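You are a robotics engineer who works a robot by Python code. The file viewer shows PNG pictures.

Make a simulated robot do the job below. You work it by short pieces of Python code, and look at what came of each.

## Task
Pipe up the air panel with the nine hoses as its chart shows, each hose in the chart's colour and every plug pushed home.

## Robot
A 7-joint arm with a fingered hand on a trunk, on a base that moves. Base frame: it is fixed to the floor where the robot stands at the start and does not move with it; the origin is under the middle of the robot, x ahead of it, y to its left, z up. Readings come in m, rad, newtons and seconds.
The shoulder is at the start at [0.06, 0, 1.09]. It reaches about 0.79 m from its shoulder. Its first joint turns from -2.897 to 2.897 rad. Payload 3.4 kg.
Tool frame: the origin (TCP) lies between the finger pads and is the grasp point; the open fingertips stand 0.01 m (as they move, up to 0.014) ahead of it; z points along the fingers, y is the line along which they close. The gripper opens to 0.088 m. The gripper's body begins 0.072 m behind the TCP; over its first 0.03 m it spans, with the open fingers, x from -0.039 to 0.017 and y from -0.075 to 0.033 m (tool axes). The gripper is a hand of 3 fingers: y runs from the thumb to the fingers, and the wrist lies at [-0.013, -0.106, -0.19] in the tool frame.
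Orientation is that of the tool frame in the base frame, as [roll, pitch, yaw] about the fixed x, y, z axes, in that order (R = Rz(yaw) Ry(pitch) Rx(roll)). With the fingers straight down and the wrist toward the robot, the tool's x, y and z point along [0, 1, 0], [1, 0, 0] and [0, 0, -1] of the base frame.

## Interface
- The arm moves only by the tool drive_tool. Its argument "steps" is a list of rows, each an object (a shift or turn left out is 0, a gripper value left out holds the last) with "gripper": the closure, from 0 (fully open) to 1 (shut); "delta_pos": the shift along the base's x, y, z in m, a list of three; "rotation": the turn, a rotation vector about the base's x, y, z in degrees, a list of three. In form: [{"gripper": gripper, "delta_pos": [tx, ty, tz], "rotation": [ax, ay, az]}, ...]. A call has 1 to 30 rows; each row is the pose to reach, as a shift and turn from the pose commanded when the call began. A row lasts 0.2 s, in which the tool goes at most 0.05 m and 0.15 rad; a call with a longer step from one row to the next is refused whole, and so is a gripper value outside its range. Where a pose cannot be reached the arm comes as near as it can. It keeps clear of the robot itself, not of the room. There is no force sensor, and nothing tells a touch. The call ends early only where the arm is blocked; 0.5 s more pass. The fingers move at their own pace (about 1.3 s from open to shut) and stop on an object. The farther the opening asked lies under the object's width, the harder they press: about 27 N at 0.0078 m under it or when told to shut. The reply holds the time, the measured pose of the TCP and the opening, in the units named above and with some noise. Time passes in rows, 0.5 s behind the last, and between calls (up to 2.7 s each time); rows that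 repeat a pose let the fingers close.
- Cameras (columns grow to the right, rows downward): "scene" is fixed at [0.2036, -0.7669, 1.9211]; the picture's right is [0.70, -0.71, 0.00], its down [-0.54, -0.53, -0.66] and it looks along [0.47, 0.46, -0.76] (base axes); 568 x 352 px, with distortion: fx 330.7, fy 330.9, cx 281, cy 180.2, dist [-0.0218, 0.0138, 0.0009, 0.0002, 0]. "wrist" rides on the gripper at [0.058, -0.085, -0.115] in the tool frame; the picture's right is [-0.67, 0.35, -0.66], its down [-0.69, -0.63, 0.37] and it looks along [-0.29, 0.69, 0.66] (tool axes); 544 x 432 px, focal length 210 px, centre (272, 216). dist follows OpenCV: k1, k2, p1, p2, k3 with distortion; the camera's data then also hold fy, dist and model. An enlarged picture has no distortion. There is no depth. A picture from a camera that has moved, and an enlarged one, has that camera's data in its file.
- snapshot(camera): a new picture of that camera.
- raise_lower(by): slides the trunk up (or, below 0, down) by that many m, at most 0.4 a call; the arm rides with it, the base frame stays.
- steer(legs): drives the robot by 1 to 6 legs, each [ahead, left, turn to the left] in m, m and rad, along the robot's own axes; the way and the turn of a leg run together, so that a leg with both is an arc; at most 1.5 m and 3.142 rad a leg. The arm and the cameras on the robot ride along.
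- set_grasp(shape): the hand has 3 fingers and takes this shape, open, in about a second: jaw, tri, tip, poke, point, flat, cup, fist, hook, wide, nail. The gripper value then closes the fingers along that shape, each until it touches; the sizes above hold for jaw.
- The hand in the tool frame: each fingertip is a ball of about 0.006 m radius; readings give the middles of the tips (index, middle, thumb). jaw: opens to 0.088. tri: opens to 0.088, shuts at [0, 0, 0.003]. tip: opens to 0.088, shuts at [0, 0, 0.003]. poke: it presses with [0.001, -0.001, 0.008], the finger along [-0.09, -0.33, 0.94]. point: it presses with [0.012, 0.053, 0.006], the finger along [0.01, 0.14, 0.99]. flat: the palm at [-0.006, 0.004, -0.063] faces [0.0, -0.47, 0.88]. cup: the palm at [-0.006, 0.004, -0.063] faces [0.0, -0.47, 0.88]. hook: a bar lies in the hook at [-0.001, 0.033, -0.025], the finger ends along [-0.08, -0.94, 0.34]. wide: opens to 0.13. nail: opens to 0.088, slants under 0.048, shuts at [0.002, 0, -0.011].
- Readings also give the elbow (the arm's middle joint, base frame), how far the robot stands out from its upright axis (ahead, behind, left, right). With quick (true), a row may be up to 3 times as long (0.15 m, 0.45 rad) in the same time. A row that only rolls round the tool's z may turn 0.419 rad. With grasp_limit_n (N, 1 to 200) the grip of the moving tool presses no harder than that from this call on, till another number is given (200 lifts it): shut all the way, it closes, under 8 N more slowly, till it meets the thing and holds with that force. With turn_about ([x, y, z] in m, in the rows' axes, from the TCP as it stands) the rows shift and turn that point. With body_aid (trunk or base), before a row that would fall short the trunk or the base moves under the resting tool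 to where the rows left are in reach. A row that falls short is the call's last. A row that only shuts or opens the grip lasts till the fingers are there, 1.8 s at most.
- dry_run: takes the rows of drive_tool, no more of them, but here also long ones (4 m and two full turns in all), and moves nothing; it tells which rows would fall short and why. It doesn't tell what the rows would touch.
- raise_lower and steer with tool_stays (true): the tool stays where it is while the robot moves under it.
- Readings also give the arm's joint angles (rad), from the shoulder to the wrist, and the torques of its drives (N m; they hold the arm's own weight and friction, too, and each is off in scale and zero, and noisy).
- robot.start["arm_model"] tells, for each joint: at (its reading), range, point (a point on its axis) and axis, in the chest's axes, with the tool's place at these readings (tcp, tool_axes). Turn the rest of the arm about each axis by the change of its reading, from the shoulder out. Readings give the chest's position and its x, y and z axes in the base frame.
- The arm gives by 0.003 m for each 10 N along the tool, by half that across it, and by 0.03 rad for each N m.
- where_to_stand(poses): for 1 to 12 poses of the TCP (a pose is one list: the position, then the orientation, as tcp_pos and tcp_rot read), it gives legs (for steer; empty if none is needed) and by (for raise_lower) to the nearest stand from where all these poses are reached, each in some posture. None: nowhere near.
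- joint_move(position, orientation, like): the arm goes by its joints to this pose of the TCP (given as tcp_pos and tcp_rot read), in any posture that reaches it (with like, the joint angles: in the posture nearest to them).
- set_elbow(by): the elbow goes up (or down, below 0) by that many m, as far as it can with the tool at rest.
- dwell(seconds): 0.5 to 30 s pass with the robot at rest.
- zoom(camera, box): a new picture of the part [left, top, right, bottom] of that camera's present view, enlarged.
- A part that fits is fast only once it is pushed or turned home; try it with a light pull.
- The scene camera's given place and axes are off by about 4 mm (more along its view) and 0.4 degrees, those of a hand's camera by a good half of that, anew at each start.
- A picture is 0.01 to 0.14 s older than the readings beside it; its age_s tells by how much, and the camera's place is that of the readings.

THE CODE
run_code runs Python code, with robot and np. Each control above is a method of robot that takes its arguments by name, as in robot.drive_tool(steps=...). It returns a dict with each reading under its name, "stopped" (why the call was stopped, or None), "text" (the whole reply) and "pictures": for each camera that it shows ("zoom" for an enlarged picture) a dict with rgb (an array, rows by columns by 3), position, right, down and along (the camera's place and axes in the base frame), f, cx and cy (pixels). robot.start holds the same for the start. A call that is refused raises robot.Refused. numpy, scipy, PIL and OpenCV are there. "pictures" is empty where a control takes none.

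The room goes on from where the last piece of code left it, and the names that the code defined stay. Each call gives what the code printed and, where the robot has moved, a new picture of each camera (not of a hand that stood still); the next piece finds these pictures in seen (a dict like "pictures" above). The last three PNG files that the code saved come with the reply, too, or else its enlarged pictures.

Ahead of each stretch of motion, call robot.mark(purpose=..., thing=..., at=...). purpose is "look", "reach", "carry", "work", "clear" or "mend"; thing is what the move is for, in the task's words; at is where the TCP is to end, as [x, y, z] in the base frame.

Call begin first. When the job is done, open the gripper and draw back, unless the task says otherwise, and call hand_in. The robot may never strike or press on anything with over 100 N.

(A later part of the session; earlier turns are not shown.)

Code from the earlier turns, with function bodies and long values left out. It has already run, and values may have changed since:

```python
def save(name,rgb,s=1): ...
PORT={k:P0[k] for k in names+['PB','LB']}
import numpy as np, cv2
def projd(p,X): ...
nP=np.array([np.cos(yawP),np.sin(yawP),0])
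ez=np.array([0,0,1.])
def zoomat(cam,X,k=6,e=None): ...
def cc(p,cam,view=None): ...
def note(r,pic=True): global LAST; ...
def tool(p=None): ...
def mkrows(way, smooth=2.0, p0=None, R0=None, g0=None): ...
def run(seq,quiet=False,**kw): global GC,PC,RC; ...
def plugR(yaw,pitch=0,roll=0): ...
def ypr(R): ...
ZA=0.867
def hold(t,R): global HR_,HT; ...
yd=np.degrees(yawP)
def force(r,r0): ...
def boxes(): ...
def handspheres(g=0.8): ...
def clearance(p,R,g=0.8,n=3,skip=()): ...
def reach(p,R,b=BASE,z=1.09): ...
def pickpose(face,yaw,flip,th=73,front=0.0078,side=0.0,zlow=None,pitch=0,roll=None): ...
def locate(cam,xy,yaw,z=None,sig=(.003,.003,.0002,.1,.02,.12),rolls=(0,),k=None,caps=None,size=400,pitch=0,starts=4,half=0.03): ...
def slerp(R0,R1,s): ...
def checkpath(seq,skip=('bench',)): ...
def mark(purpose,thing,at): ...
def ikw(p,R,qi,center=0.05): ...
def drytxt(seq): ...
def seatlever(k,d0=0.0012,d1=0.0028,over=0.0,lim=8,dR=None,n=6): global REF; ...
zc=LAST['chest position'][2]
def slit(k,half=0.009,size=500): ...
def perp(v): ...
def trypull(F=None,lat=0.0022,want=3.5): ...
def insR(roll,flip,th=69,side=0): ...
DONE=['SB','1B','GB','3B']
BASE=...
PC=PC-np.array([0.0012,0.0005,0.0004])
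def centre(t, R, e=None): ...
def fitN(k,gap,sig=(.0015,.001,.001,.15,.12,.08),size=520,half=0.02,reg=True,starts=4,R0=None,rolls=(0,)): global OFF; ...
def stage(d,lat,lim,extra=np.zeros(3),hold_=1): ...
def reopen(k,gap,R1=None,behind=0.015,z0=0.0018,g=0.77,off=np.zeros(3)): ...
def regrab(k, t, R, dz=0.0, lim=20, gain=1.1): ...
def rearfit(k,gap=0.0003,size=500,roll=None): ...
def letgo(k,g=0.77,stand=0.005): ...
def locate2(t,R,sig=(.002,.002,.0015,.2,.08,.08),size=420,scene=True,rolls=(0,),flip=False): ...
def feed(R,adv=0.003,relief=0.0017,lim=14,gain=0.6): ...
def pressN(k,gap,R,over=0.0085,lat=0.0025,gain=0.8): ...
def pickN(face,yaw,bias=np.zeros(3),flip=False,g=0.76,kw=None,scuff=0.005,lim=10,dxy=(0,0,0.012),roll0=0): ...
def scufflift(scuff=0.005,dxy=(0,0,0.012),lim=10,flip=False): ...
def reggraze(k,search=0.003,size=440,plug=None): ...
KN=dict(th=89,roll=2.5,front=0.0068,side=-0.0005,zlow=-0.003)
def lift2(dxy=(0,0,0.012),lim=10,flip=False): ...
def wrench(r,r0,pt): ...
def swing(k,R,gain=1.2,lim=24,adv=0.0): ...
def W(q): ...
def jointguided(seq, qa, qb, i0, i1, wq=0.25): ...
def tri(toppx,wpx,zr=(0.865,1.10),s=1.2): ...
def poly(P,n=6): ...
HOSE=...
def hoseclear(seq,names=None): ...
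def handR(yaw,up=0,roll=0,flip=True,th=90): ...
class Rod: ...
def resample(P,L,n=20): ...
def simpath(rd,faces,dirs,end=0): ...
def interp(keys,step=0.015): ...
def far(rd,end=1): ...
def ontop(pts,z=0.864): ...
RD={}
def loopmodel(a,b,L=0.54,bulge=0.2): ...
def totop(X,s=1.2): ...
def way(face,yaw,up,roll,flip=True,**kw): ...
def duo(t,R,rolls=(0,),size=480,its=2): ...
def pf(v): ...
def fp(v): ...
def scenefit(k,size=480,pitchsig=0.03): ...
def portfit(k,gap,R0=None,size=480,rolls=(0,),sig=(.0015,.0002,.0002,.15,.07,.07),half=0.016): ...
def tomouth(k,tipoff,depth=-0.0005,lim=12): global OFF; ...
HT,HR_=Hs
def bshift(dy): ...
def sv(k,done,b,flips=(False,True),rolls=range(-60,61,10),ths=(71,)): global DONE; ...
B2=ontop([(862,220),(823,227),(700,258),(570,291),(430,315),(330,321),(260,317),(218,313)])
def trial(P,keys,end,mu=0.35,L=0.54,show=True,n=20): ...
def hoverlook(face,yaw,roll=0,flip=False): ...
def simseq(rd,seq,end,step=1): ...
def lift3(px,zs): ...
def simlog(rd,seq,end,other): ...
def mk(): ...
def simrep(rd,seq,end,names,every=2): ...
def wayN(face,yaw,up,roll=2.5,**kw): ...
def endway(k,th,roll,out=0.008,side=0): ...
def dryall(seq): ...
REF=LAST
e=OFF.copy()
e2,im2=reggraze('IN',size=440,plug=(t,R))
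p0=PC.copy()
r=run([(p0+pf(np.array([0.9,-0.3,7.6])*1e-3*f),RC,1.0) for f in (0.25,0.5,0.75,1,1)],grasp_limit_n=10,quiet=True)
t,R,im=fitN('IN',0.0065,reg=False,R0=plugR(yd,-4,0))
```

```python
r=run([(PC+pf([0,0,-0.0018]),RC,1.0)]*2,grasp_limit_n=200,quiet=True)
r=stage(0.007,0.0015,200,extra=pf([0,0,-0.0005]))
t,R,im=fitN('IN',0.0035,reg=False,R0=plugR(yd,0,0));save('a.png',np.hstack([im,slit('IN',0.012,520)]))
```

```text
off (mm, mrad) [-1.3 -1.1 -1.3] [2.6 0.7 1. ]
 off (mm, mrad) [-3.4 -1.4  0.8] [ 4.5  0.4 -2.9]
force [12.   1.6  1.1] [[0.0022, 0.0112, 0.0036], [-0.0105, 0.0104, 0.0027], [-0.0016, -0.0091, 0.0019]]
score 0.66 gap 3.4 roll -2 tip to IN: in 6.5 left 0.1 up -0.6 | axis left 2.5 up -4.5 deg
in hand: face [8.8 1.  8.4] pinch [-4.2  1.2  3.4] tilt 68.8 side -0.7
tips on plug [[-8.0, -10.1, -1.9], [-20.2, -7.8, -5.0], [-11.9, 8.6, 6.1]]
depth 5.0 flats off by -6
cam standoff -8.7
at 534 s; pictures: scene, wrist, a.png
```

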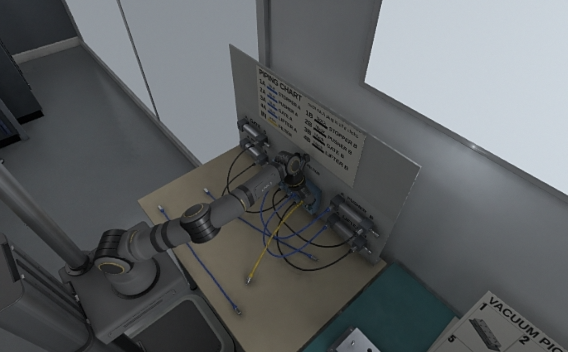

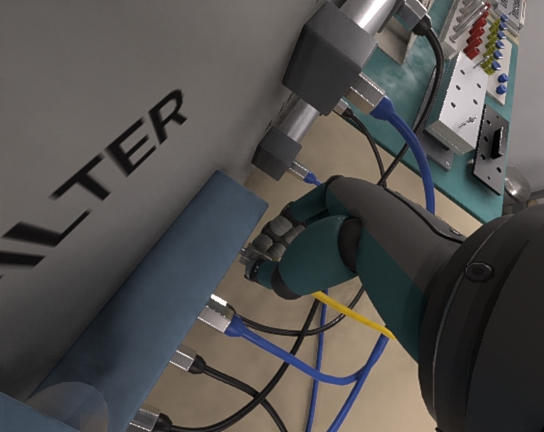

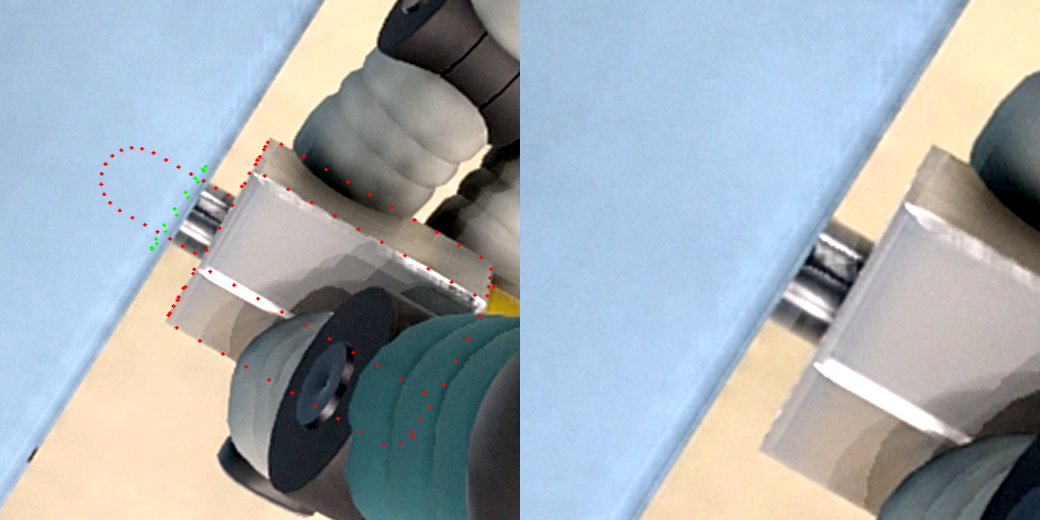

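```python
r=stage(0.0078,0.0016,200,extra=pf([0,0,-0.0014]))
im=rearfit('IN',0.0,size=520,roll=-2);save('a.png',np.hstack([im,slit('IN',0.012,520)]));tp,Rt=tool();print(clearance(tp,Rt,0.85,4))
```

```text
off (mm, mrad) [-5.9 -3.5  0.7] [ 3.2  5.1 -5.4]
force [17.8  2.   3.4] [[0.0022, 0.0112, 0.0036], [-0.0105, 0.0104, 0.0027], [-0.0034, -0.0081, 0.0004]]
standoff -14.9 score 0.00 gap -0.0 roll -2 tip to IN: in 10.0 left -0.0 up 0.0 | axis left -0.0 up 0.0 deg
tips on plug [[-5.7, -11.7, -2.0], [-18.1, -9.9, -4.0], [-11.8, 5.7, 6.8]]
cam standoff -14.9
[('finger-valve', -2.5), ('cam-plate', 2.4), ('thumb-valve', 2.6), ('thumb-plug4A', 19.9)]
at 535 s; pictures: scene, wrist, a.png
```

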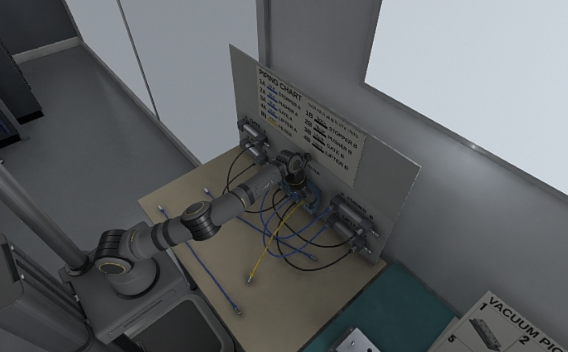

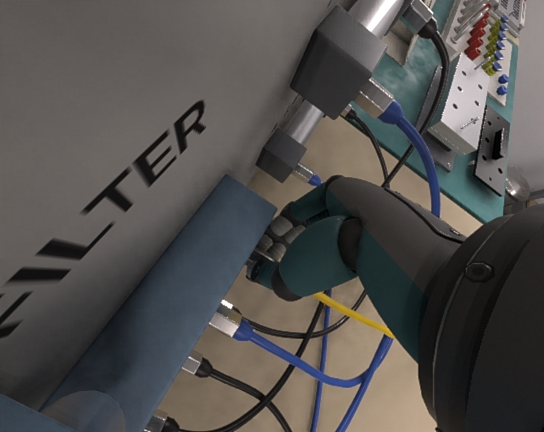

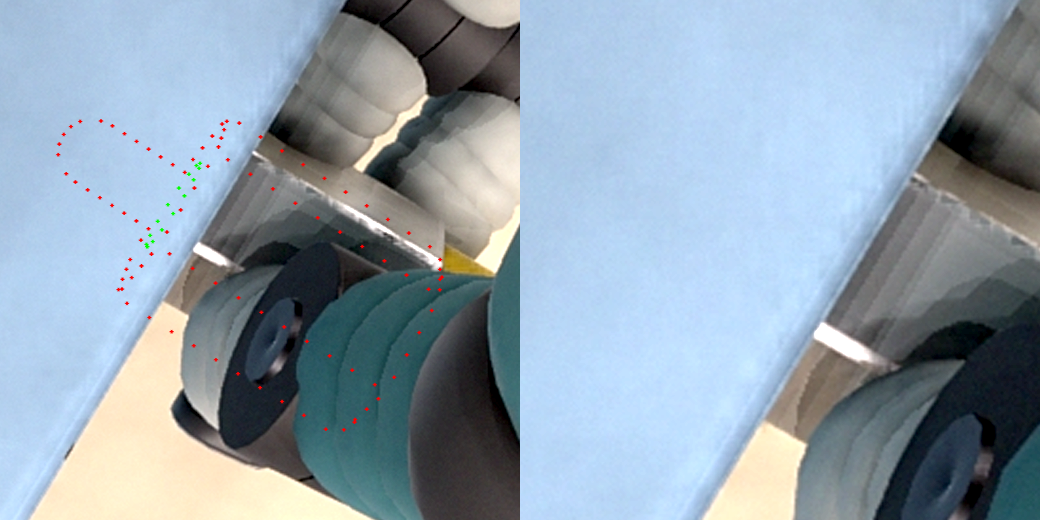

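```python
BIAS=np.array([-0.0005,-0.0004,-0.0002])
r=reopen('IN',0.0008,behind=0.0165,z0=0.0026,g=0.78);REF=LAST
t,R,im=fitN('IN',0.0008,reg=False,R0=plugR(yd,0,-2),sig=(.001,.001,.001,.1,.05,.05));save('a.png',np.hstack([im,slit('IN',0.012,520)]))
```

```text
shift [-9.2  2.2 -1.9]
 off (mm, mrad) [-0.2 -0.4 -0.2] [ 4.4 -3.8  1.1]
score 0.60 gap 0.1 roll -1 tip to IN: in 9.9 left -0.6 up -1.9 | axis left 0.3 up -1.3 deg
in hand: face [15.8  1.9  8.6] pinch [2.5 1.8 4.4] tilt 72.5 side 0.3
tips on plug [[-12.5, -13.9, -4.7], [-26.2, -11.6, -8.7], [-18.9, 16.0, 6.9]]
depth 3.6 flats off by -7
cam standoff -4.5
at 537 s; pictures: scene, wrist, a.png
```

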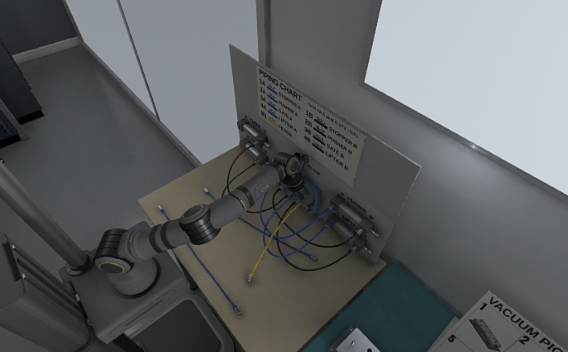

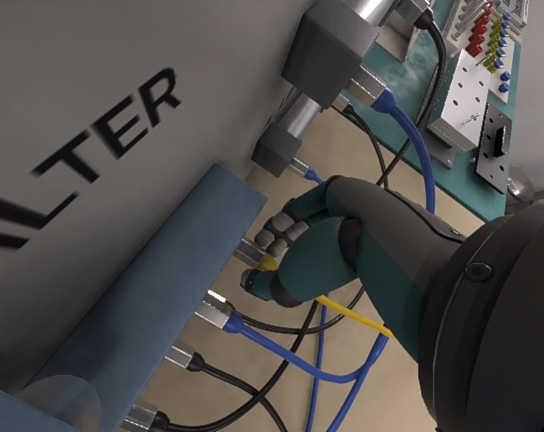

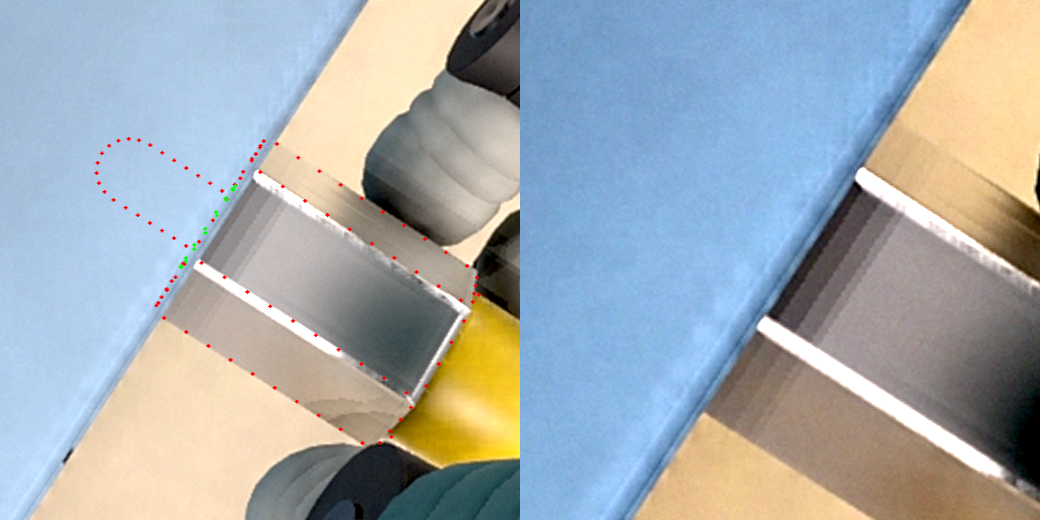

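```python
def centreclose(z0=0.0027,lim=200):
    a=HR_[:,0];h=HT-a*HT[0]/a[0];d=RC@np.array([0,h[1]-0.0003,h[2]-z0]);d-=nP*(d@nP);print('centre',(fp(d)*1e3).round(1))
    r=run([(PC+d,RC,0.8),(PC+d,RC,1.0)],grasp_limit_n=lim,quiet=True);print(force(r,REF),r['fingertips']);return r
r=centreclose()
r=stage(0.0095,0.0027,200)
r=trypull(lat=0.0027,want=5.0)
r=letgo('IN');OFF=np.zeros(3)
save('a.png',np.hstack([slit(k,0.008,440) for k in ('IN','4A','4B')]))
```

```text
centre [-0.  -1.  -1.4]
 off (mm, mrad) [-0.2 -1.8  0.3] [ 5.3 -2.  -1.6]
[0.5 0.5 1.9] [[0.0063, 0.0107, 0.0035], [-0.0088, 0.0081, 0.0032], [0.0001, -0.0098, 0.0026]]
 off (mm, mrad) [-5.6 -1.9 -1.2] [ 5.   5.3 -7.4]
force [16.8  3.3  4. ] [[0.0051, 0.0098, 0.003], [-0.0092, 0.0105, 0.0038], [-0.0045, -0.009, 0.0019]]
 off (mm, mrad) [ 1.5 -0.3 -0.5] [ 5.3 -3.8  0.4]
pull [-3.2 -0.7 -1.1]
 off (mm, mrad) [-0.1 -1.1 -2. ] [-2.7 -1.2 -0.4]
cam standoff 6.2
cam standoff 6.2
cam standoff 6.2
at 542 s; pictures: scene, wrist, a.png
```

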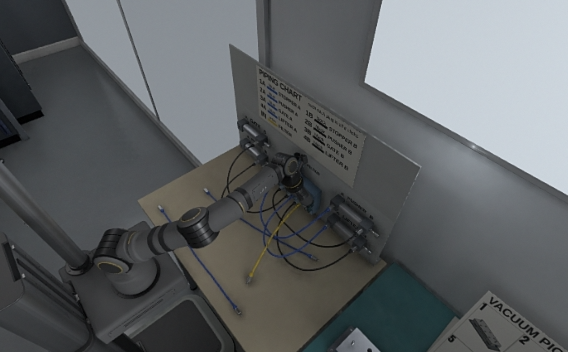

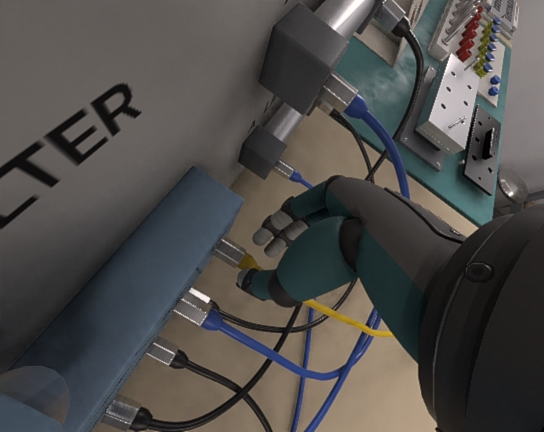

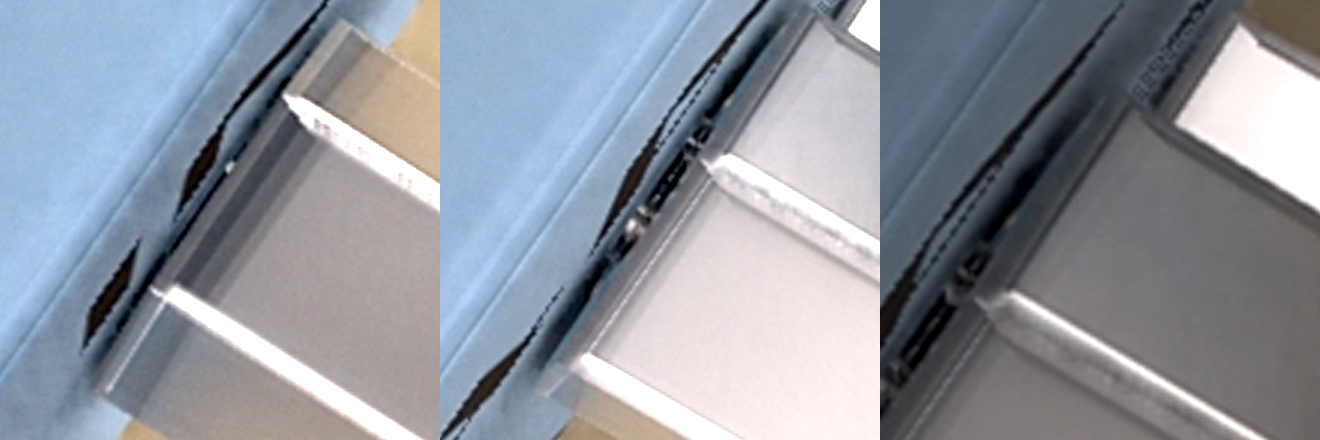

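```python
DONE.append('IN')
def slit2(k,half=0.005,size=440):
    # picture turned so that the block's face is upright, with a 1 mm scale
    p=cc(zoomat('wrist',PORT[k],6),'wrist');X=PORT[k];uv=projd(p,X);a=projd(p,X-0.001*nP)-uv;s=np.linalg.norm(a);a/=s;kk=size/2/(half*1e3*s);b=np.array([-a[1],a[0]])
    A=np.stack([a,b])*kk;M=np.c_[A,np.array([size/2,size/2])-A@uv];im=cv2.warpAffine(np.ascontiguousarray(p['rgb']),M,(size,size),flags=cv2.INTER_CUBIC).astype(np.float32)
    lo,hi=np.percentile(im,[0.5,90]);im=(np.clip((im-lo)/max(hi-lo,1),0,1)**0.7*255).astype(np.uint8)
    for i in range(-4,5): cv2.line(im,(int(size/2+i*kk*s),0),(int(size/2+i*kk*s),14),(255,0,0),1)
    cv2.putText(im,'%s %.1f'%(k,(X-p['position'])@nP*1e3),(5,size-8),0,0.6,(255,255,0),2);return im
save('a.png',np.vstack([np.hstack([slit2(k) for k in ('IN','4A','4B')]),np.hstack([slit2(k) for k in ('3B','PA','LA')])]))
```

```text
at 542 s; pictures: a.png
```

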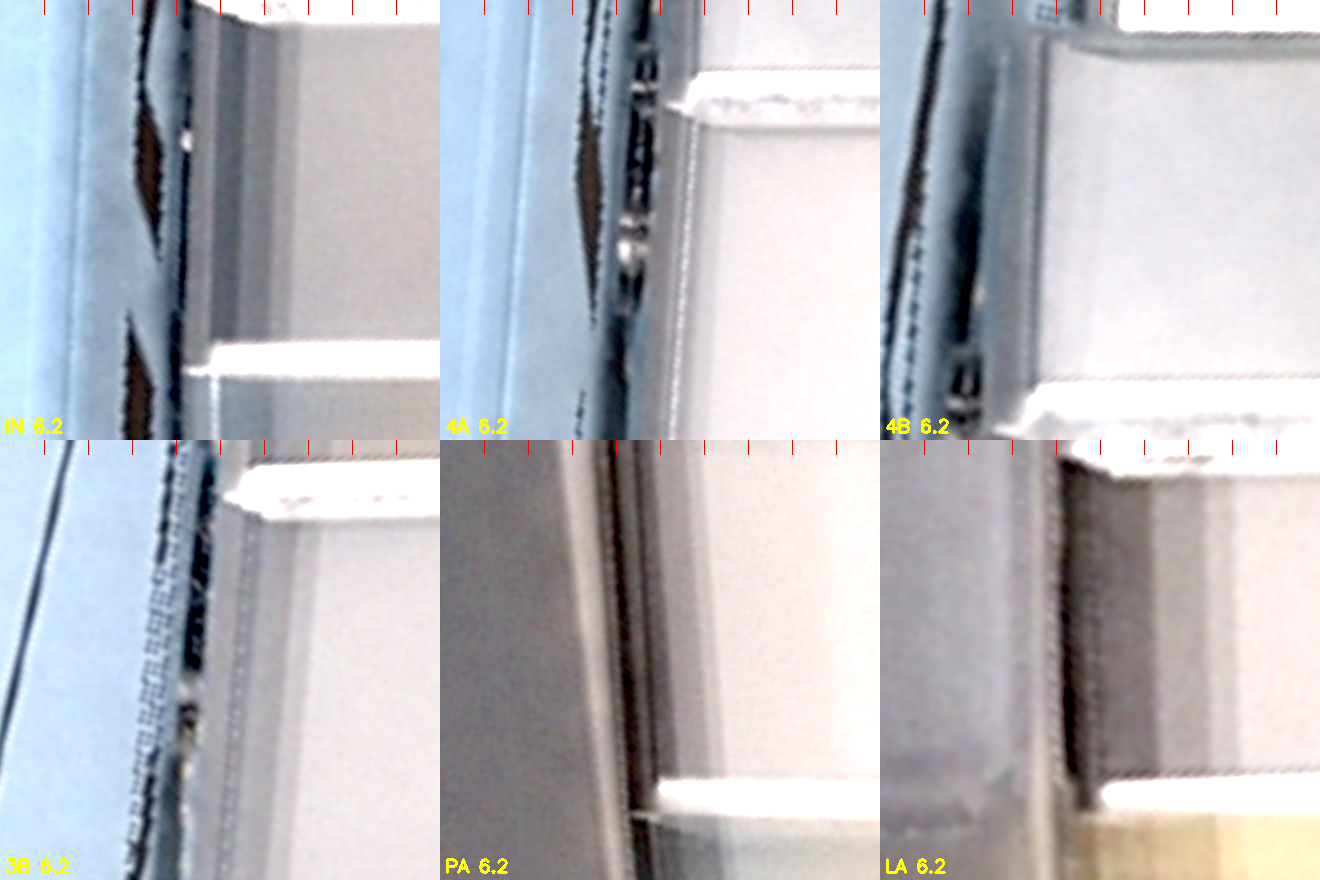

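```python
print(DONE,LAST['joint angles'],PC)
HOSE['Y']=poly([PORT['IN']-0.03*nP,(0.72,-0.323,0.972),(0.66,-0.322,0.958),(0.61,-0.33,0.945),(0.55,-0.345,0.912),(0.49,-0.36,0.878)],5)
def svb(k,behind,ths,rolls,flip=False,g=0.8):
    for th in ths:
        o=[]
        for roll in rolls:
            Rr=insR(roll,flip,th);p=PORT[k]-nP*behind-Rr@np.array([0,0.0005,0.003]);rc=reach(p+0.008*nP,Rr,BASE,zc)
            c=min([[x for x in clearance(p+d*nP,Rr,g,8) if x[0].split('-')[1] not in ('plug'+k,'hose'+k)][0] for d in (0,0.003)],key=lambda x:x[1])
            o.append('%d:%s %.0f r%.0f'%(roll,c[0],c[1],rc*1e3))
        print(' ',k,th,' | '.join(o))
for k in ('4A','4B','3B','2B','1B'): svb(k,0.025,(60,72),(-10,0,10,20))
```

```text
['SB', '1B', 'GB', '3B', '4B', 'LB', 'PB', '2B', 'LA', '4A', '2A', 'PA', 'IN'] [0.785, 1.143, 1.258, 1.014, -1.361, 1.379, 1.899] [ 0.7699 -0.3326  0.995 ]
  4A 60 -10:finger-plugIN 6 r474 | 0:finger-hoseIN 4 r475 | 10:finger-hoseIN -3 r479 | 20:finger-hoseIN -10 r483
  4A 72 -10:finger-plugIN 6 r511 | 0:finger-plugIN 4 r513 | 10:finger-plugIN 1 r517 | 20:finger-hoseIN -6 r522
  4B 60 -10:finger-hose4A 1 r473 | 0:finger-plugIN -1 r472 | 10:finger-hoseIN -4 r474 | 20:finger-hoseIN -13 r478
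  4B 72 -10:finger-plug4A -3 r509 | 0:finger-plugIN -4 r509 | 10:cam-filter -11 r511 | 20:finger-hoseIN -14 r515
  3B 60 -10:thumb-hose2A -15 r477 | 0:thumb-hose2A -7 r474 | 10:finger-hose4A -4 r473 | 20:finger-hose4A -13 r474
  3B 72 -10:thumb-hose2A -16 r513 | 0:thumb-hose2A -7 r510 | 10:finger-plug4A -8 r509 | 20:finger-hose4A -14 r511
  2B 60 -10:finger-hose2A 1 r486 | 0:palm-hose2A 2 r480 | 10:finger-hose3B -3 r476 | 20:finger-hose3B -10 r474
  2B 72 -10:finger-plug2A -3 r521 | 0:finger-plug3B 4 r515 | 10:thumb-plug2A -0 r512 | 20:thumb-plug2A -6 r510
  1B 60 -10:cam-hoseGB -9 r497 | 0:finger-plug2A -1 r489 | 10:finger-hose2A -4 r483 | 20:finger-hose2A -13 r478
  1B 72 -10:cam-GB -12 r532 | 0:finger-plug2A -4 r524 | 10:finger-plug2A -8 r518 | 20:finger-hose2A -14 r514
at 542 s; pictures: none, as the robot has not moved
```

```python
def gripat(k,Rr,behind,z0=0.0026): return PORT[k]-nP*behind-Rr@np.array([0,0.0005,z0])-BIAS
BIAS=np.array([-0.0002,-0.001,-0.0008])
Rr=insR(-4,False,71);pq=gripat('4A',Rr,0.0205)
seq=mkrows([dict(p=PC+0.014*ez-0.004*nP,v=0.012),dict(p=pq-0.026*Rr[:,2],R=Rr,v=0.02,w=0.1,g=0.79),dict(p=pq,v=0.009)],1.3)
old=DONE;DONE=[k for k in old if k!='4A'];checkpath(seq);print(clearance(pq,Rr,0.79,5),clearance(pq+0.004*nP,Rr,0.86,5));DONE=old
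for p,R_,g in seq: print(fp(p-PORT['4A']).round(3),clearance(p,R_,g,2))
```

```text
10 rows; least clearance (9, ('finger-plugIN', 5.2)) every row is in reach
[('finger-plugIN', 5.2), ('finger-hoseIN', 9.0), ('finger-valve', 10.3), ('thumb-valve', 15.8), ('cam-plate', 23.7)] [('finger-valve', 6.3), ('finger-plugIN', 6.3), ('finger-hoseIN', 11.6), ('thumb-valve', 11.8), ('cam-plate', 19.7)]
[-0.03  -0.05   0.017] [('finger-plugIN', 16.9), ('thumb-plugIN', 18.0)]
[-0.032 -0.047  0.025] [('finger-plugIN', 18.3), ('finger-hoseIN', 20.8)]
[-0.032 -0.037  0.027] [('finger-plugIN', 13.9), ('finger-hoseIN', 16.4)]
[-0.031 -0.025  0.027] [('finger-plugIN', 13.3), ('finger-hoseIN', 15.4)]
[-0.031 -0.014  0.027] [('finger-plugIN', 15.4), ('finger-hoseIN', 18.0)]
[-0.03  -0.002  0.028] [('finger-plugIN', 18.9), ('finger-valve', 19.0)]
[-0.028  0.003  0.023] [('finger-valve', 17.2), ('finger-plug4A', 17.6)]
[-0.025  0.002  0.015] [('finger-plug4A', 11.0), ('finger-plugIN', 11.1)]
[-0.022  0.002  0.007] [('finger-plugIN', 6.1), ('finger-plug4A', 7.2)]
[-0.021  0.002  0.003] [('finger-plugIN', 5.2), ('thumb-plug4A', 6.6)]
at 542 s; pictures: scene, wrist
```

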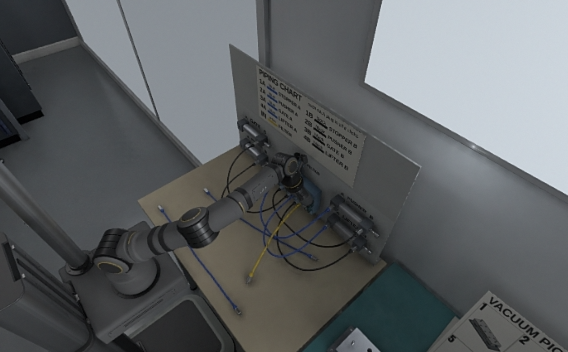

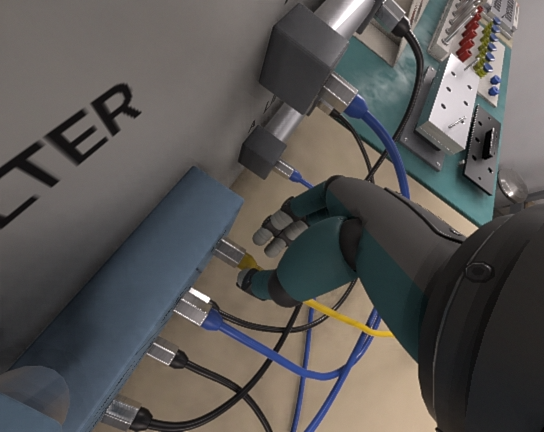

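```python
mark('reach','blue plug in 4A',pq);r=run(seq+[seq[-1]],quiet=True);REF=LAST
hold(PORT['4A'],plugR(yd,0,-3))
t,R,im=fitN('4A',0.0008,reg=False,R0=plugR(yd,0,-3),sig=(.001,.001,.001,.1,.04,.04),size=440)
save('a.png',np.hstack([im,slit2('4A'),slit2('IN')]))
```

```text
off (mm, mrad) [-0.2 -1.2  0.1] [ 0.1 -1.4  1.8]
score 0.69 gap 0.2 roll -8 tip to 4A: in 9.8 left -0.5 up 0.8 | axis left -0.4 up 2.8 deg
in hand: face [19.   0.7  9.8] pinch [5.6 0.6 5.9] tilt 73.6 side 0.7
tips on plug [[-15.7, -14.9, 4.1], [-28.3, -15.0, -1.4], [-20.5, 16.6, 0.8]]
depth 4.2 flats off by -26
at 544 s; pictures: scene, wrist, a.png
```

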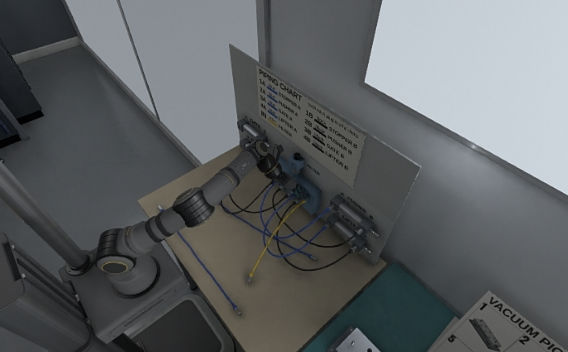

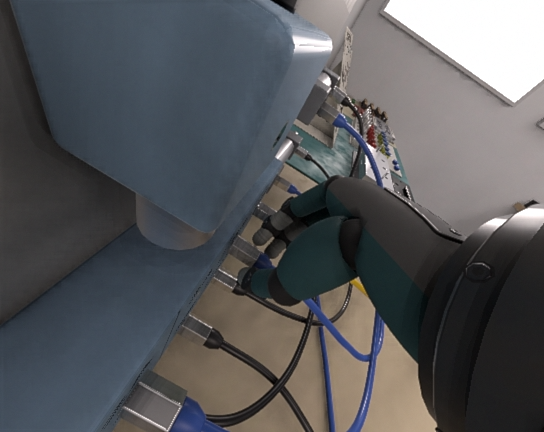

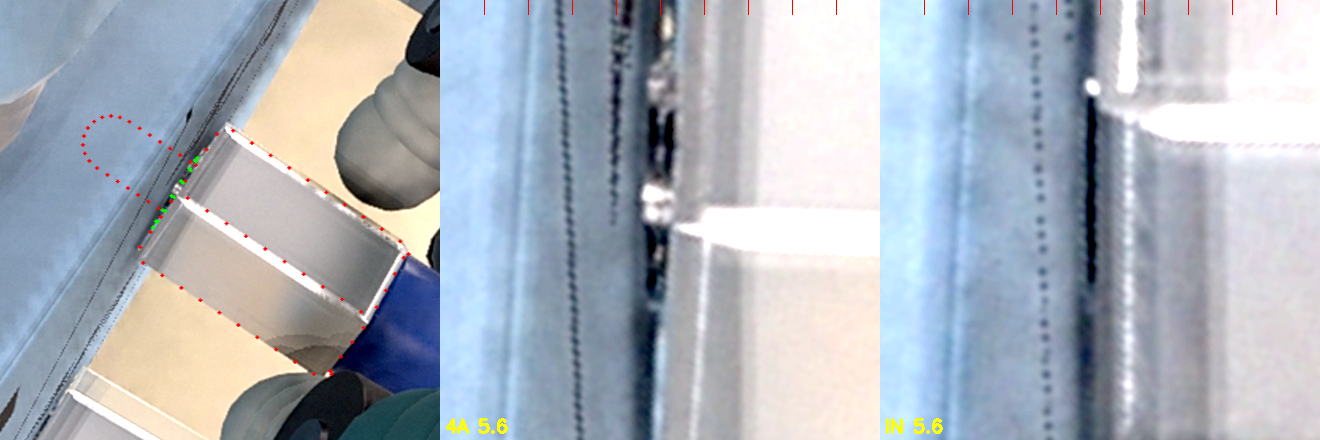

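```python
mark('work','blue plug in 4A pushed home',PORT['4A']-0.02*nP)
im0=slit2('4A')
r=centreclose(z0=0.0022);im1=slit2('4A')
r=stage(0.0095,0.0027,200);save('a.png',np.hstack([im0,im1,slit2('4A')]))
```

```text
centre [-0.  -0.3 -1.9]
 off (mm, mrad) [-1.3 -2.   0.8] [-0.5 -2.5  1.3]
[ 2.5  1.5 -0.6] [[0.0055, 0.0103, 0.0026], [-0.0097, 0.0081, 0.004], [0.0006, -0.0102, 0.0022]]
 off (mm, mrad) [-8.5 -2.7  4.1] [-1.7  3.5 -6.3]
force [21.   4.6 -3.4] [[0.0052, 0.0091, 0.0032], [-0.0092, 0.0096, 0.0042], [-0.0029, -0.0095, 0.0014]]
at 547 s; pictures: scene, wrist, a.png
```

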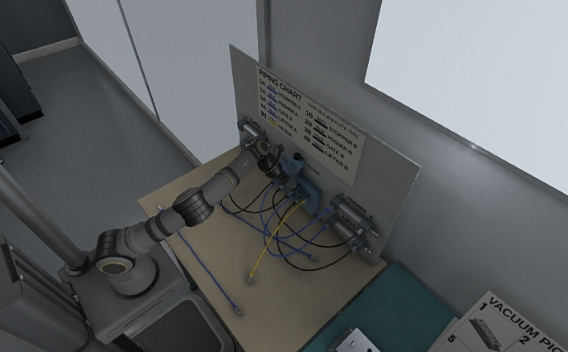

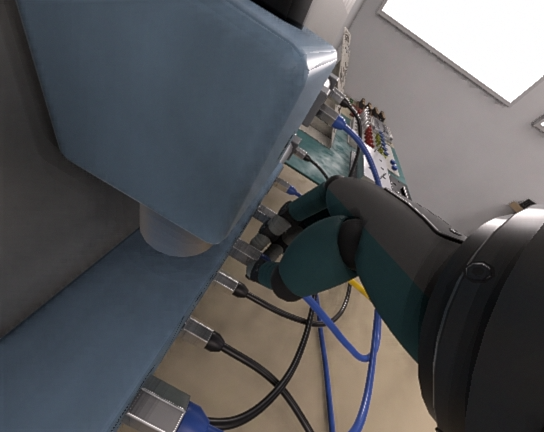

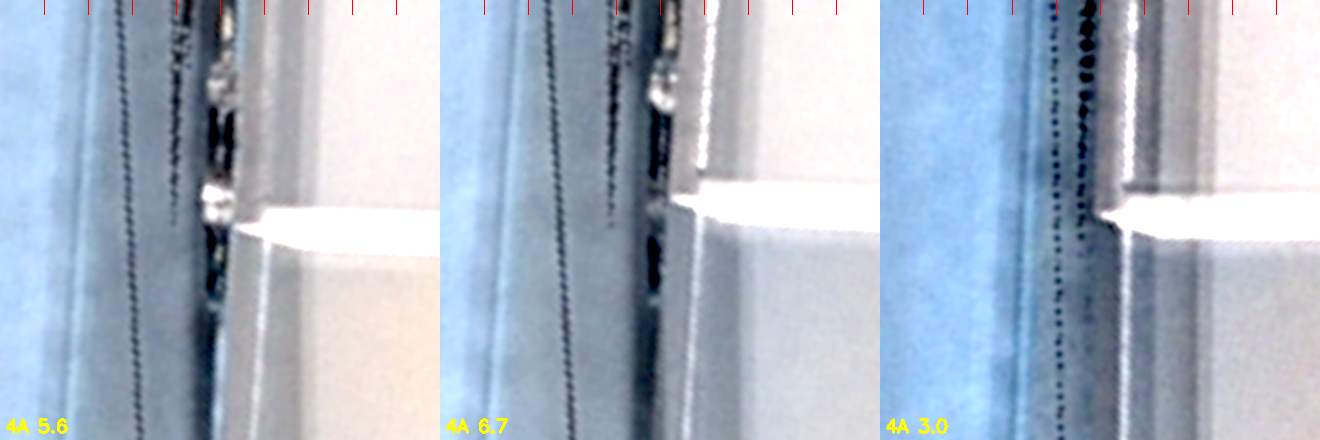

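```python
im0=slit2('4A')
p0=PC.copy();y=perp(-RC[:,1]);pe=p0-0.0088*nP-0.0024*y+0.002*ez
r=run([(p0+(pe-p0)*f,RC,1.0) for f in (0.4,0.75,1.0)],quiet=True);print(force(r,REF));im1=slit2('4A')
mark('clear','plug in 4A',pe)
r=run([(pe,RC,0.79),(pe-0.003*RC[:,2],RC,0.79)],quiet=True);save('a.png',np.hstack([im0,im1,slit2('4A')]))
```

```text
off (mm, mrad) [ 0.2 -1.6  1. ] [-1.3 -2.2 -0.8]
[ 1.2  2.6 -1.6]
 off (mm, mrad) [-0.  -1.7 -0.6] [ 1.1 -1.7  2.8]
at 550 s; pictures: scene, wrist, a.png
```

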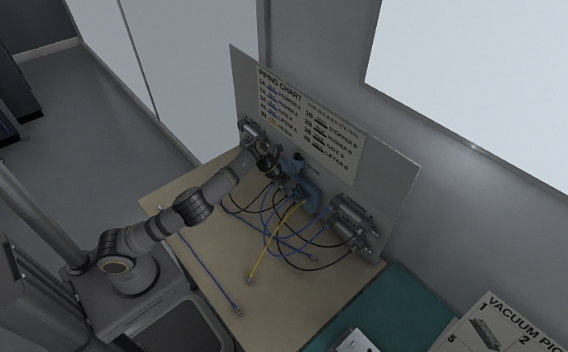

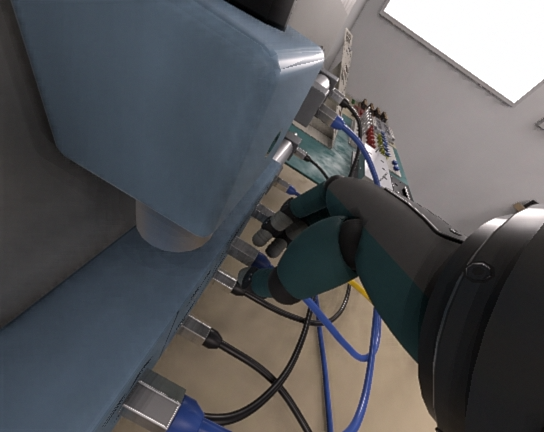

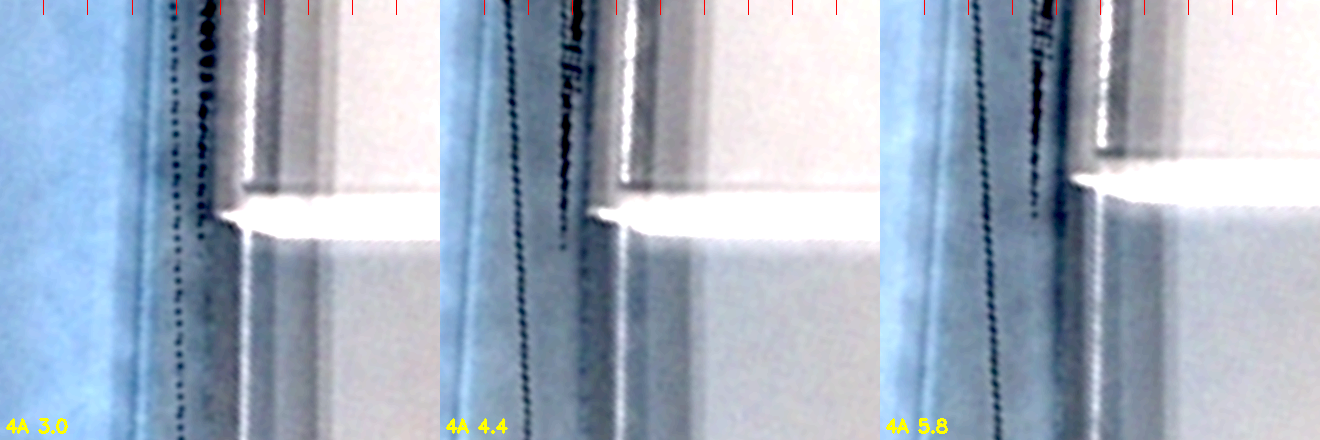

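```python
def safe(f,k):
    try: return f(k)
    except Exception as ex: print(k,ex);return np.zeros((440,440,3),np.uint8)
ims=[safe(slit2,k) for k in ('4B','3B','2B','2A','IN','LB')]
save('a.png',np.vstack([np.hstack(ims[:3]),np.hstack(ims[3:])]))
hs=handspheres(0.8)
import collections
print(collections.Counter(h[0] for h in hs))
for nm in ('finger','thumb','palm'):
    print(nm,[(np.round(h[1]*1e3).astype(int).tolist(),round(h[2]*1e3)) for h in hs if h[0]==nm][:60])
print([ (b[0],) + tuple(np.round(np.array(x)*1e3).tolist() for x in b[1:]) for b in boxes()][-8:] if callable(boxes) else type(boxes))
```

```text
Counter({'flange': 24, 'cam': 8, 'finger': 8, 'palm': 6, 'stalk': 3, 'thumb': 3, 'wrist': 1, 'link6': 1})
finger [([5, 24, -7], 8), ([7, 39, -22], 9), ([8, 31, -42], 9), ([9, 24, -60], 10), ([-10, 24, -7], 8), ([-11, 39, -22], 9), ([-13, 31, -42], 9), ([-14, 24, -60], 10)]
thumb [([0, -20, -11], 9), ([0, -29, -32], 10), ([0, -30, -55], 15)]
palm [([-24, -30, -90], 15), ([-24, 0, -90], 15), ([-24, 15, -75], 15), ([3, -30, -90], 15), ([3, 0, -90], 15), ([3, 15, -75], 15)]
[('plug4A', [-32.0, 0.0], [-52.0, -36.0], [975.0, 991.0]), ('hose4A', [-55.0, -30.0], [-49.0, -39.0], [975.0, 986.0]), ('plug2A', [-32.0, 0.0], [36.0, 52.0], [975.0, 991.0]), ('hose2A', [-55.0, -30.0], [39.0, 49.0], [975.0, 986.0]), ('plugPA', [-32.0, 0.0], [-208.0, -192.0], [1042.0, 1058.0]), ('hosePA', [-55.0, -30.0], [-205.0, -195.0], [1042.0, 1053.0]), ('plugIN', [-32.0, 0.0], [-96.0, -80.0], [975.0, 991.0]), ('hoseIN', [-55.0, -30.0], [-93.0, -83.0], [975.0, 986.0])]
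at 550 s; pictures: a.png
```

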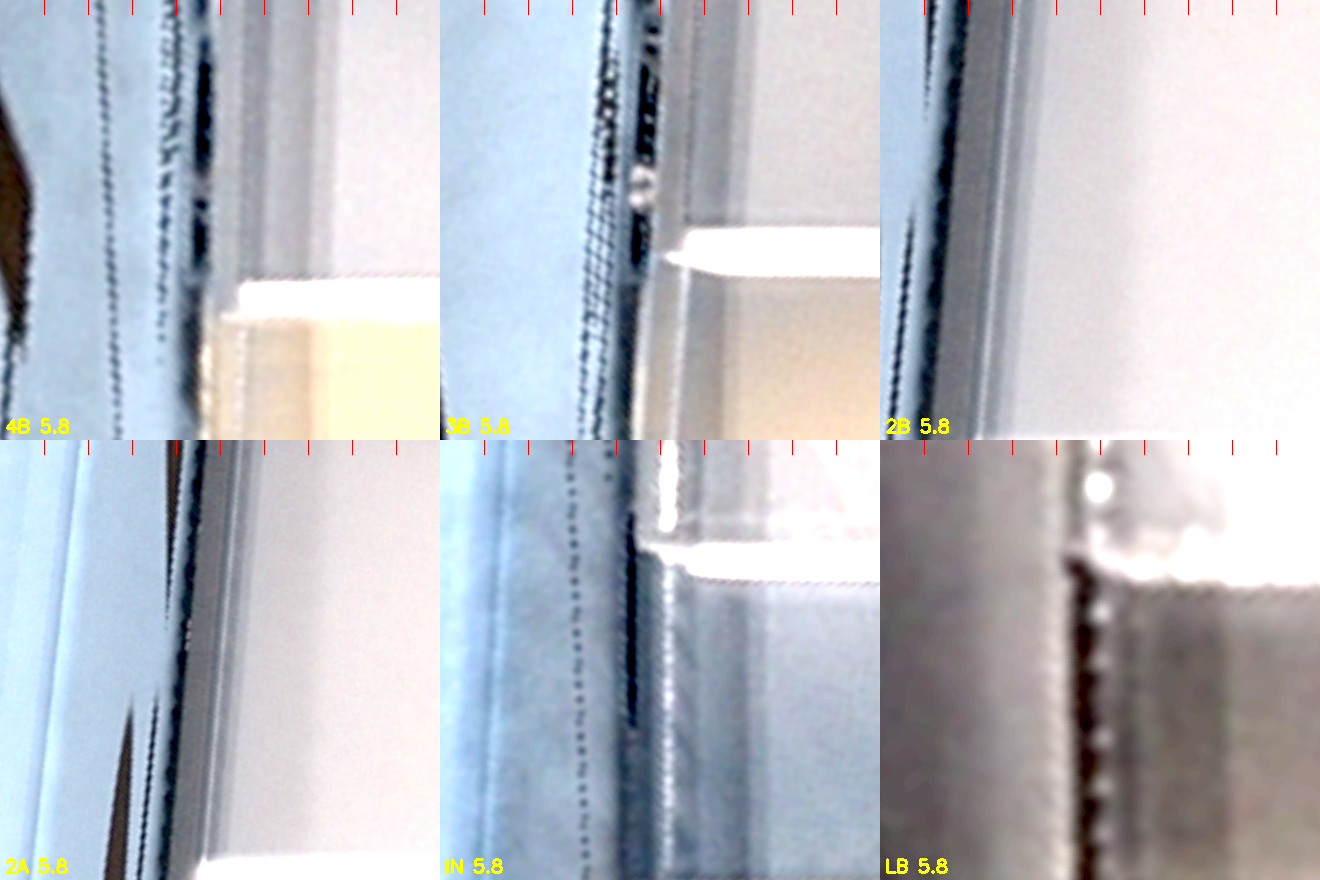

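```python
B2[0][2]=B2[1][2]=B2[-1][2]=B2[-2][2]=0.8676
f1=B2[-1];SAf=PORT['SA']
tail=[((0.74,0.085,1.0),-5,22),(SAf-0.015*nP,-5,20),(SAf,-5,0)]
c={'a':[((0.50,0.16,0.98),110,15),((0.44,0.20,1.12),110,35),((0.58,0.16,1.10),50,30)],
'b':[((0.48,0.12,0.95),115,12),((0.40,0.15,1.15),115,40),((0.56,0.14,1.12),50,32)],
'c':[((0.52,0.17,0.97),105,12),((0.48,0.24,1.10),105,32),((0.61,0.18,1.08),50,28)]}
for n,k in c.items():
    print(n,end=' ');RD[n]=trial(B2,[(f1,88,0),(f1+0.025*ez,88,4)]+k+tail,1,0.35,0.546)
sv('SA',DONE,BASE,flips=(False,True),rolls=range(20,71,10),ths=(69,73))
for flip,rolls in ((False,(45,55,65)),(True,(10,20,30,40))):
    for roll in rolls:
        Rr=insR(roll,flip,71);p=PORT['SA']-nP*0.014-Rr@np.array([0,0,0.003]);print(flip,roll,hoseclear([(p,Rr,0.8)],['K1','K3']),hoseclear([(p-0.04*nP+0.015*ez,Rr,0.8)],['K1','K3']))
```

```text
a [([0.687, -0.478, 0.867], -78), ([0.655, -0.343, 0.867], -74), ([0.615, -0.23, 0.867], -67), ([0.615, -0.231, 0.867], -67), ([0.618, -0.231, 0.867], -56), ([0.617, -0.232, 0.867], -56), ([0.615, -0.234, 0.867], -61)]
b [([0.687, -0.478, 0.867], -78), ([0.663, -0.383, 0.867], -72), ([0.604, -0.245, 0.867], -62), ([0.604, -0.245, 0.867], -62), ([0.604, -0.245, 0.867], -58), ([0.602, -0.247, 0.867], -63), ([0.6, -0.248, 0.867], -68)]
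c [([0.687, -0.478, 0.867], -78), ([0.656, -0.342, 0.867], -75), ([0.619, -0.216, 0.867], -73), ([0.619, -0.216, 0.867], -73), ([0.627, -0.219, 0.867], -53), ([0.626, -0.22, 0.867], -52), ([0.624, -0.222, 0.867], -57)]
  SA N 69 40:finger-Sbarrel 6 r558 | 50:finger-Sbarrel 6 r544 | 60:finger-Sbarrel 6 r533
  SA N 73 50:finger-Sbarrel 6 r555 | 60:finger-Sbarrel 6 r544
  SA F 69 40:flange-hoseGB 6 r540
  SA F 73 40:flange-plugGB 5 r553
False 45 (0.0428, 0, 'flange', 'K3') (0.0406, 0, 'palm', 'K3')
False 55 (0.0227, 0, 'flange', 'K3') (0.0323, 0, 'flange', 'K3')
False 65 (0.0013, 0, 'flange', 'K3') (0.0112, 0, 'flange', 'K3')
True 10 (-0.002, 0, 'cam', 'K3') (0.0191, 0, 'flange', 'K3')
True 20 (-0.0182, 0, 'link6', 'K3') (0.0015, 0, 'flange', 'K3')
True 30 (-0.0083, 0, 'link6', 'K3') (-0.0047, 0, 'stalk', 'K3')
True 40 (0.0102, 0, 'flange', 'K3') (-0.0062, 0, 'flange', 'K3')
at 550 s; pictures: none, as the robot has not moved
```

```python
c={'d':[((0.47,0.16,0.96),115,12),((0.39,0.29,1.13),115,35),((0.58,0.22,1.10),50,30)],
'e':[((0.46,0.14,0.96),118,12),((0.37,0.22,1.20),118,42),((0.56,0.17,1.14),50,34)],
'f':[((0.46,0.16,0.96),118,12),((0.36,0.33,1.15),118,38),((0.57,0.25,1.10),50,30)]}
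for n,k in c.items():
  for mu in (0.3,0.45):
    print(n,mu,end=' ');RD[n]=trial(B2,[(f1,88,0),(f1+0.025*ez,88,4)]+k+tail,1,mu,0.546,show=False);print(far(RD[n],0),RD[n].X[2:-2:3].round(2).tolist())
```

```text
d 0.3 ([0.574, -0.147, 0.867], -60) [[0.54, -0.1, 0.87], [0.52, -0.02, 0.86], [0.55, 0.06, 0.87], [0.62, 0.1, 0.88], [0.7, 0.1, 0.92], [0.78, 0.08, 0.94]]
d 0.45 ([0.572, -0.138, 0.867], -57) [[0.54, -0.09, 0.87], [0.51, -0.01, 0.86], [0.54, 0.07, 0.87], [0.62, 0.11, 0.88], [0.7, 0.1, 0.92], [0.78, 0.08, 0.94]]
e 0.3 ([0.556, -0.154, 0.867], -66) [[0.53, -0.1, 0.87], [0.52, -0.02, 0.86], [0.55, 0.06, 0.87], [0.62, 0.1, 0.88], [0.7, 0.1, 0.92], [0.78, 0.08, 0.94]]
e 0.45 ([0.56, -0.153, 0.867], -62) [[0.53, -0.1, 0.87], [0.51, -0.02, 0.86], [0.55, 0.06, 0.87], [0.62, 0.1, 0.88], [0.7, 0.1, 0.92], [0.78, 0.08, 0.94]]
f 0.3 ([0.534, -0.116, 0.867], -69) [[0.51, -0.06, 0.87], [0.5, 0.02, 0.86], [0.54, 0.1, 0.87], [0.62, 0.12, 0.88], [0.7, 0.11, 0.92], [0.78, 0.08, 0.94]]
f 0.45 ([0.543, -0.085, 0.867], -62) [[0.52, -0.03, 0.87], [0.5, 0.05, 0.86], [0.54, 0.12, 0.87], [0.62, 0.14, 0.88], [0.7, 0.11, 0.92], [0.78, 0.08, 0.94]]
at 550 s; pictures: none, as the robot has not moved
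```

```python
for x,y,h in ((0.54,-0.10,-65),(0.555,-0.155,-65),(0.52,-0.16,-75),(0.50,-0.20,-90),(0.53,-0.20,-80),(0.51,-0.10,-80),(0.50,-0.12,-100)):
    pg,Rg=pickpose(np.array([x,y,ZA]),h,False,**KN);hc=hoseclear([(pg,Rg,0.76),(pg+0.03*ez,Rg,0.76)],['K1','K3','B3','B1','Y'])
    qs=[ikw(pg,Rg,np.array(qi),center=0.0) for qi in ([0.3,0.8,0.3,1.6,-0.4,1.5,2.7],[-0.5,0.8,-0.6,1.6,0.3,1.5,2.5],[0.8,1.0,1.0,1.6,-0.8,1.5,2.7])]
    print(x,y,h,hc,'reach %.3f'%reach(pg,Rg,BASE,zc),[(q[[0,2,6]].round(1).tolist(),round(e,3)) for q,e in qs])
```

```text
0.54 -0.1 -65 (0.0397, 0, 'flange', 'K3') reach 0.408 [([-0.4, -0.0, 3.0], np.float64(0.0)), ([-0.8, -0.6, 2.7], np.float64(0.0)), ([-0.3, -0.0, 3.0], np.float64(0.001))]
0.555 -0.155 -65 (0.0369, 0, 'flange', 'K3') reach 0.415 [([-0.0, 0.2, 3.0], np.float64(0.0)), ([-0.7, -0.6, 2.6], np.float64(0.0)), ([-0.0, 0.2, 3.0], np.float64(0.0))]
0.52 -0.16 -75 (0.0574, 0, 'cam', 'B3') reach 0.389 [([-0.2, -0.1, 3.0], np.float64(0.0)), ([-0.7, -0.7, 2.7], np.float64(0.0)), ([-0.2, -0.0, 3.0], np.float64(0.001))]
0.5 -0.2 -90 (0.0491, 0, 'cam', 'B3') reach 0.382 [([-0.1, -0.2, 3.0], np.float64(0.0)), ([-0.6, -0.7, 2.7], np.float64(0.0)), ([-0.1, -0.2, 3.0], np.float64(0.001))]
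0.53 -0.2 -80 (0.0315, 0, 'cam', 'B3') reach 0.404 [([-0.0, 0.0, 3.0], np.float64(0.0)), ([-0.6, -0.7, 2.6], np.float64(0.0)), ([0.0, 0.0, 3.0], np.float64(0.001))]
0.51 -0.1 -80 (0.0521, 0, 'wrist', 'K3') reach 0.389 [([-0.6, -0.4, 3.0], np.float64(0.0)), ([-0.8, -0.6, 2.9], np.float64(0.0)), ([-0.6, -0.4, 3.0], np.float64(0.001))]
0.5 -0.12 -100 (0.0596, 0, 'flange', 'K3') reach 0.383 [([-0.7, -0.7, 3.0], np.float64(0.0)), ([-0.7, -0.7, 3.0], np.float64(0.0)), ([-0.7, -0.6, 3.0], np.float64(0.001))]
at 550 s; pictures: none, as the robot has not moved
```

```python
t,R,im=locate('scene',(0.608,0.048),88,rolls=(0,15,-15),size=400);face,yaw=t.copy(),ypr(R)[0]
if np.linalg.norm(face[:2]-np.array([0.608,0.057]))>0.005: face,yaw=np.array([0.609,0.056,ZA]),87.
pg,Rg=pickpose(face,yaw,False,**dict(KN,front=0.0085));ph=pg+0.035*ez
p1=PC-0.03*RC[:,2]-0.006*nP
seq=mkrows([dict(p=p1,v=0.012),dict(p=np.array([0.70,-0.24,1.06]),R=slerp(RC,Rg,0.1),v=0.035),dict(p=np.array([0.58,-0.07,1.04]),R=slerp(RC,Rg,0.65)),dict(p=ph+np.array([-0.01,-0.005,0.03]),R=Rg,v=0.035),dict(p=ph,v=0.02,g=0.76)])
checkpath(seq[1:]);hc=hoseclear(seq[3:],['K1','K3','B3','B1','Y']);print(hc,reach(pg,Rg,BASE,zc));tx=drytxt(seq+[(pg,Rg,0.76)]);print(tx)
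if 'every row' in tx and hc[0]>0.012:
    mark('reach','blue hose plug for STOPPER A',pg);r=run(seq)
    t2,y2,r2,bias,im2=hoverlook(face,yaw,0);save('a.png',im2)
else: save('a.png',im)
```

```text
scene face [0.6057 0.0613 0.8676] ypr [ 61.9   0.4 -24.4] score 0.29
18 rows; least clearance (0, ('finger-plug4A', 12.4)) every row is in reach
(0.0397, 11, 'finger', 'K3') 0.3548318131225239
every row is in reach
t 553.9 stopped None tcp [0.6, 0.0472, 0.9035] open 0.0194 tips [[0.0052, 0.0163, 0.0029], [-0.0099, 0.0173, 0.0028], [0.0001, -0.0173, 0.003]] 
 q [0.311, 0.829, 1.185, 2.059, -1.606, 1.203, 2.122] tau [0.07, -7.54, 4.03, -2.38, -0.42, 0.04, 0.06] elbow [0.4154, -0.174, 1.2544] trunk [-0.563, 0.027]
 off (mm, mrad) [ 0.4 -0.1  0.3] [-3.8  1.5 -2.9]
wrist face [0.6023 0.0595 0.8676] ypr [68.5  0.1  1.1] score 0.20
bias [ 0.4 -0.1  0.3] face diff [-3.4 -1.8 -0. ]
at 554 s; pictures: scene, wrist, a.png
```

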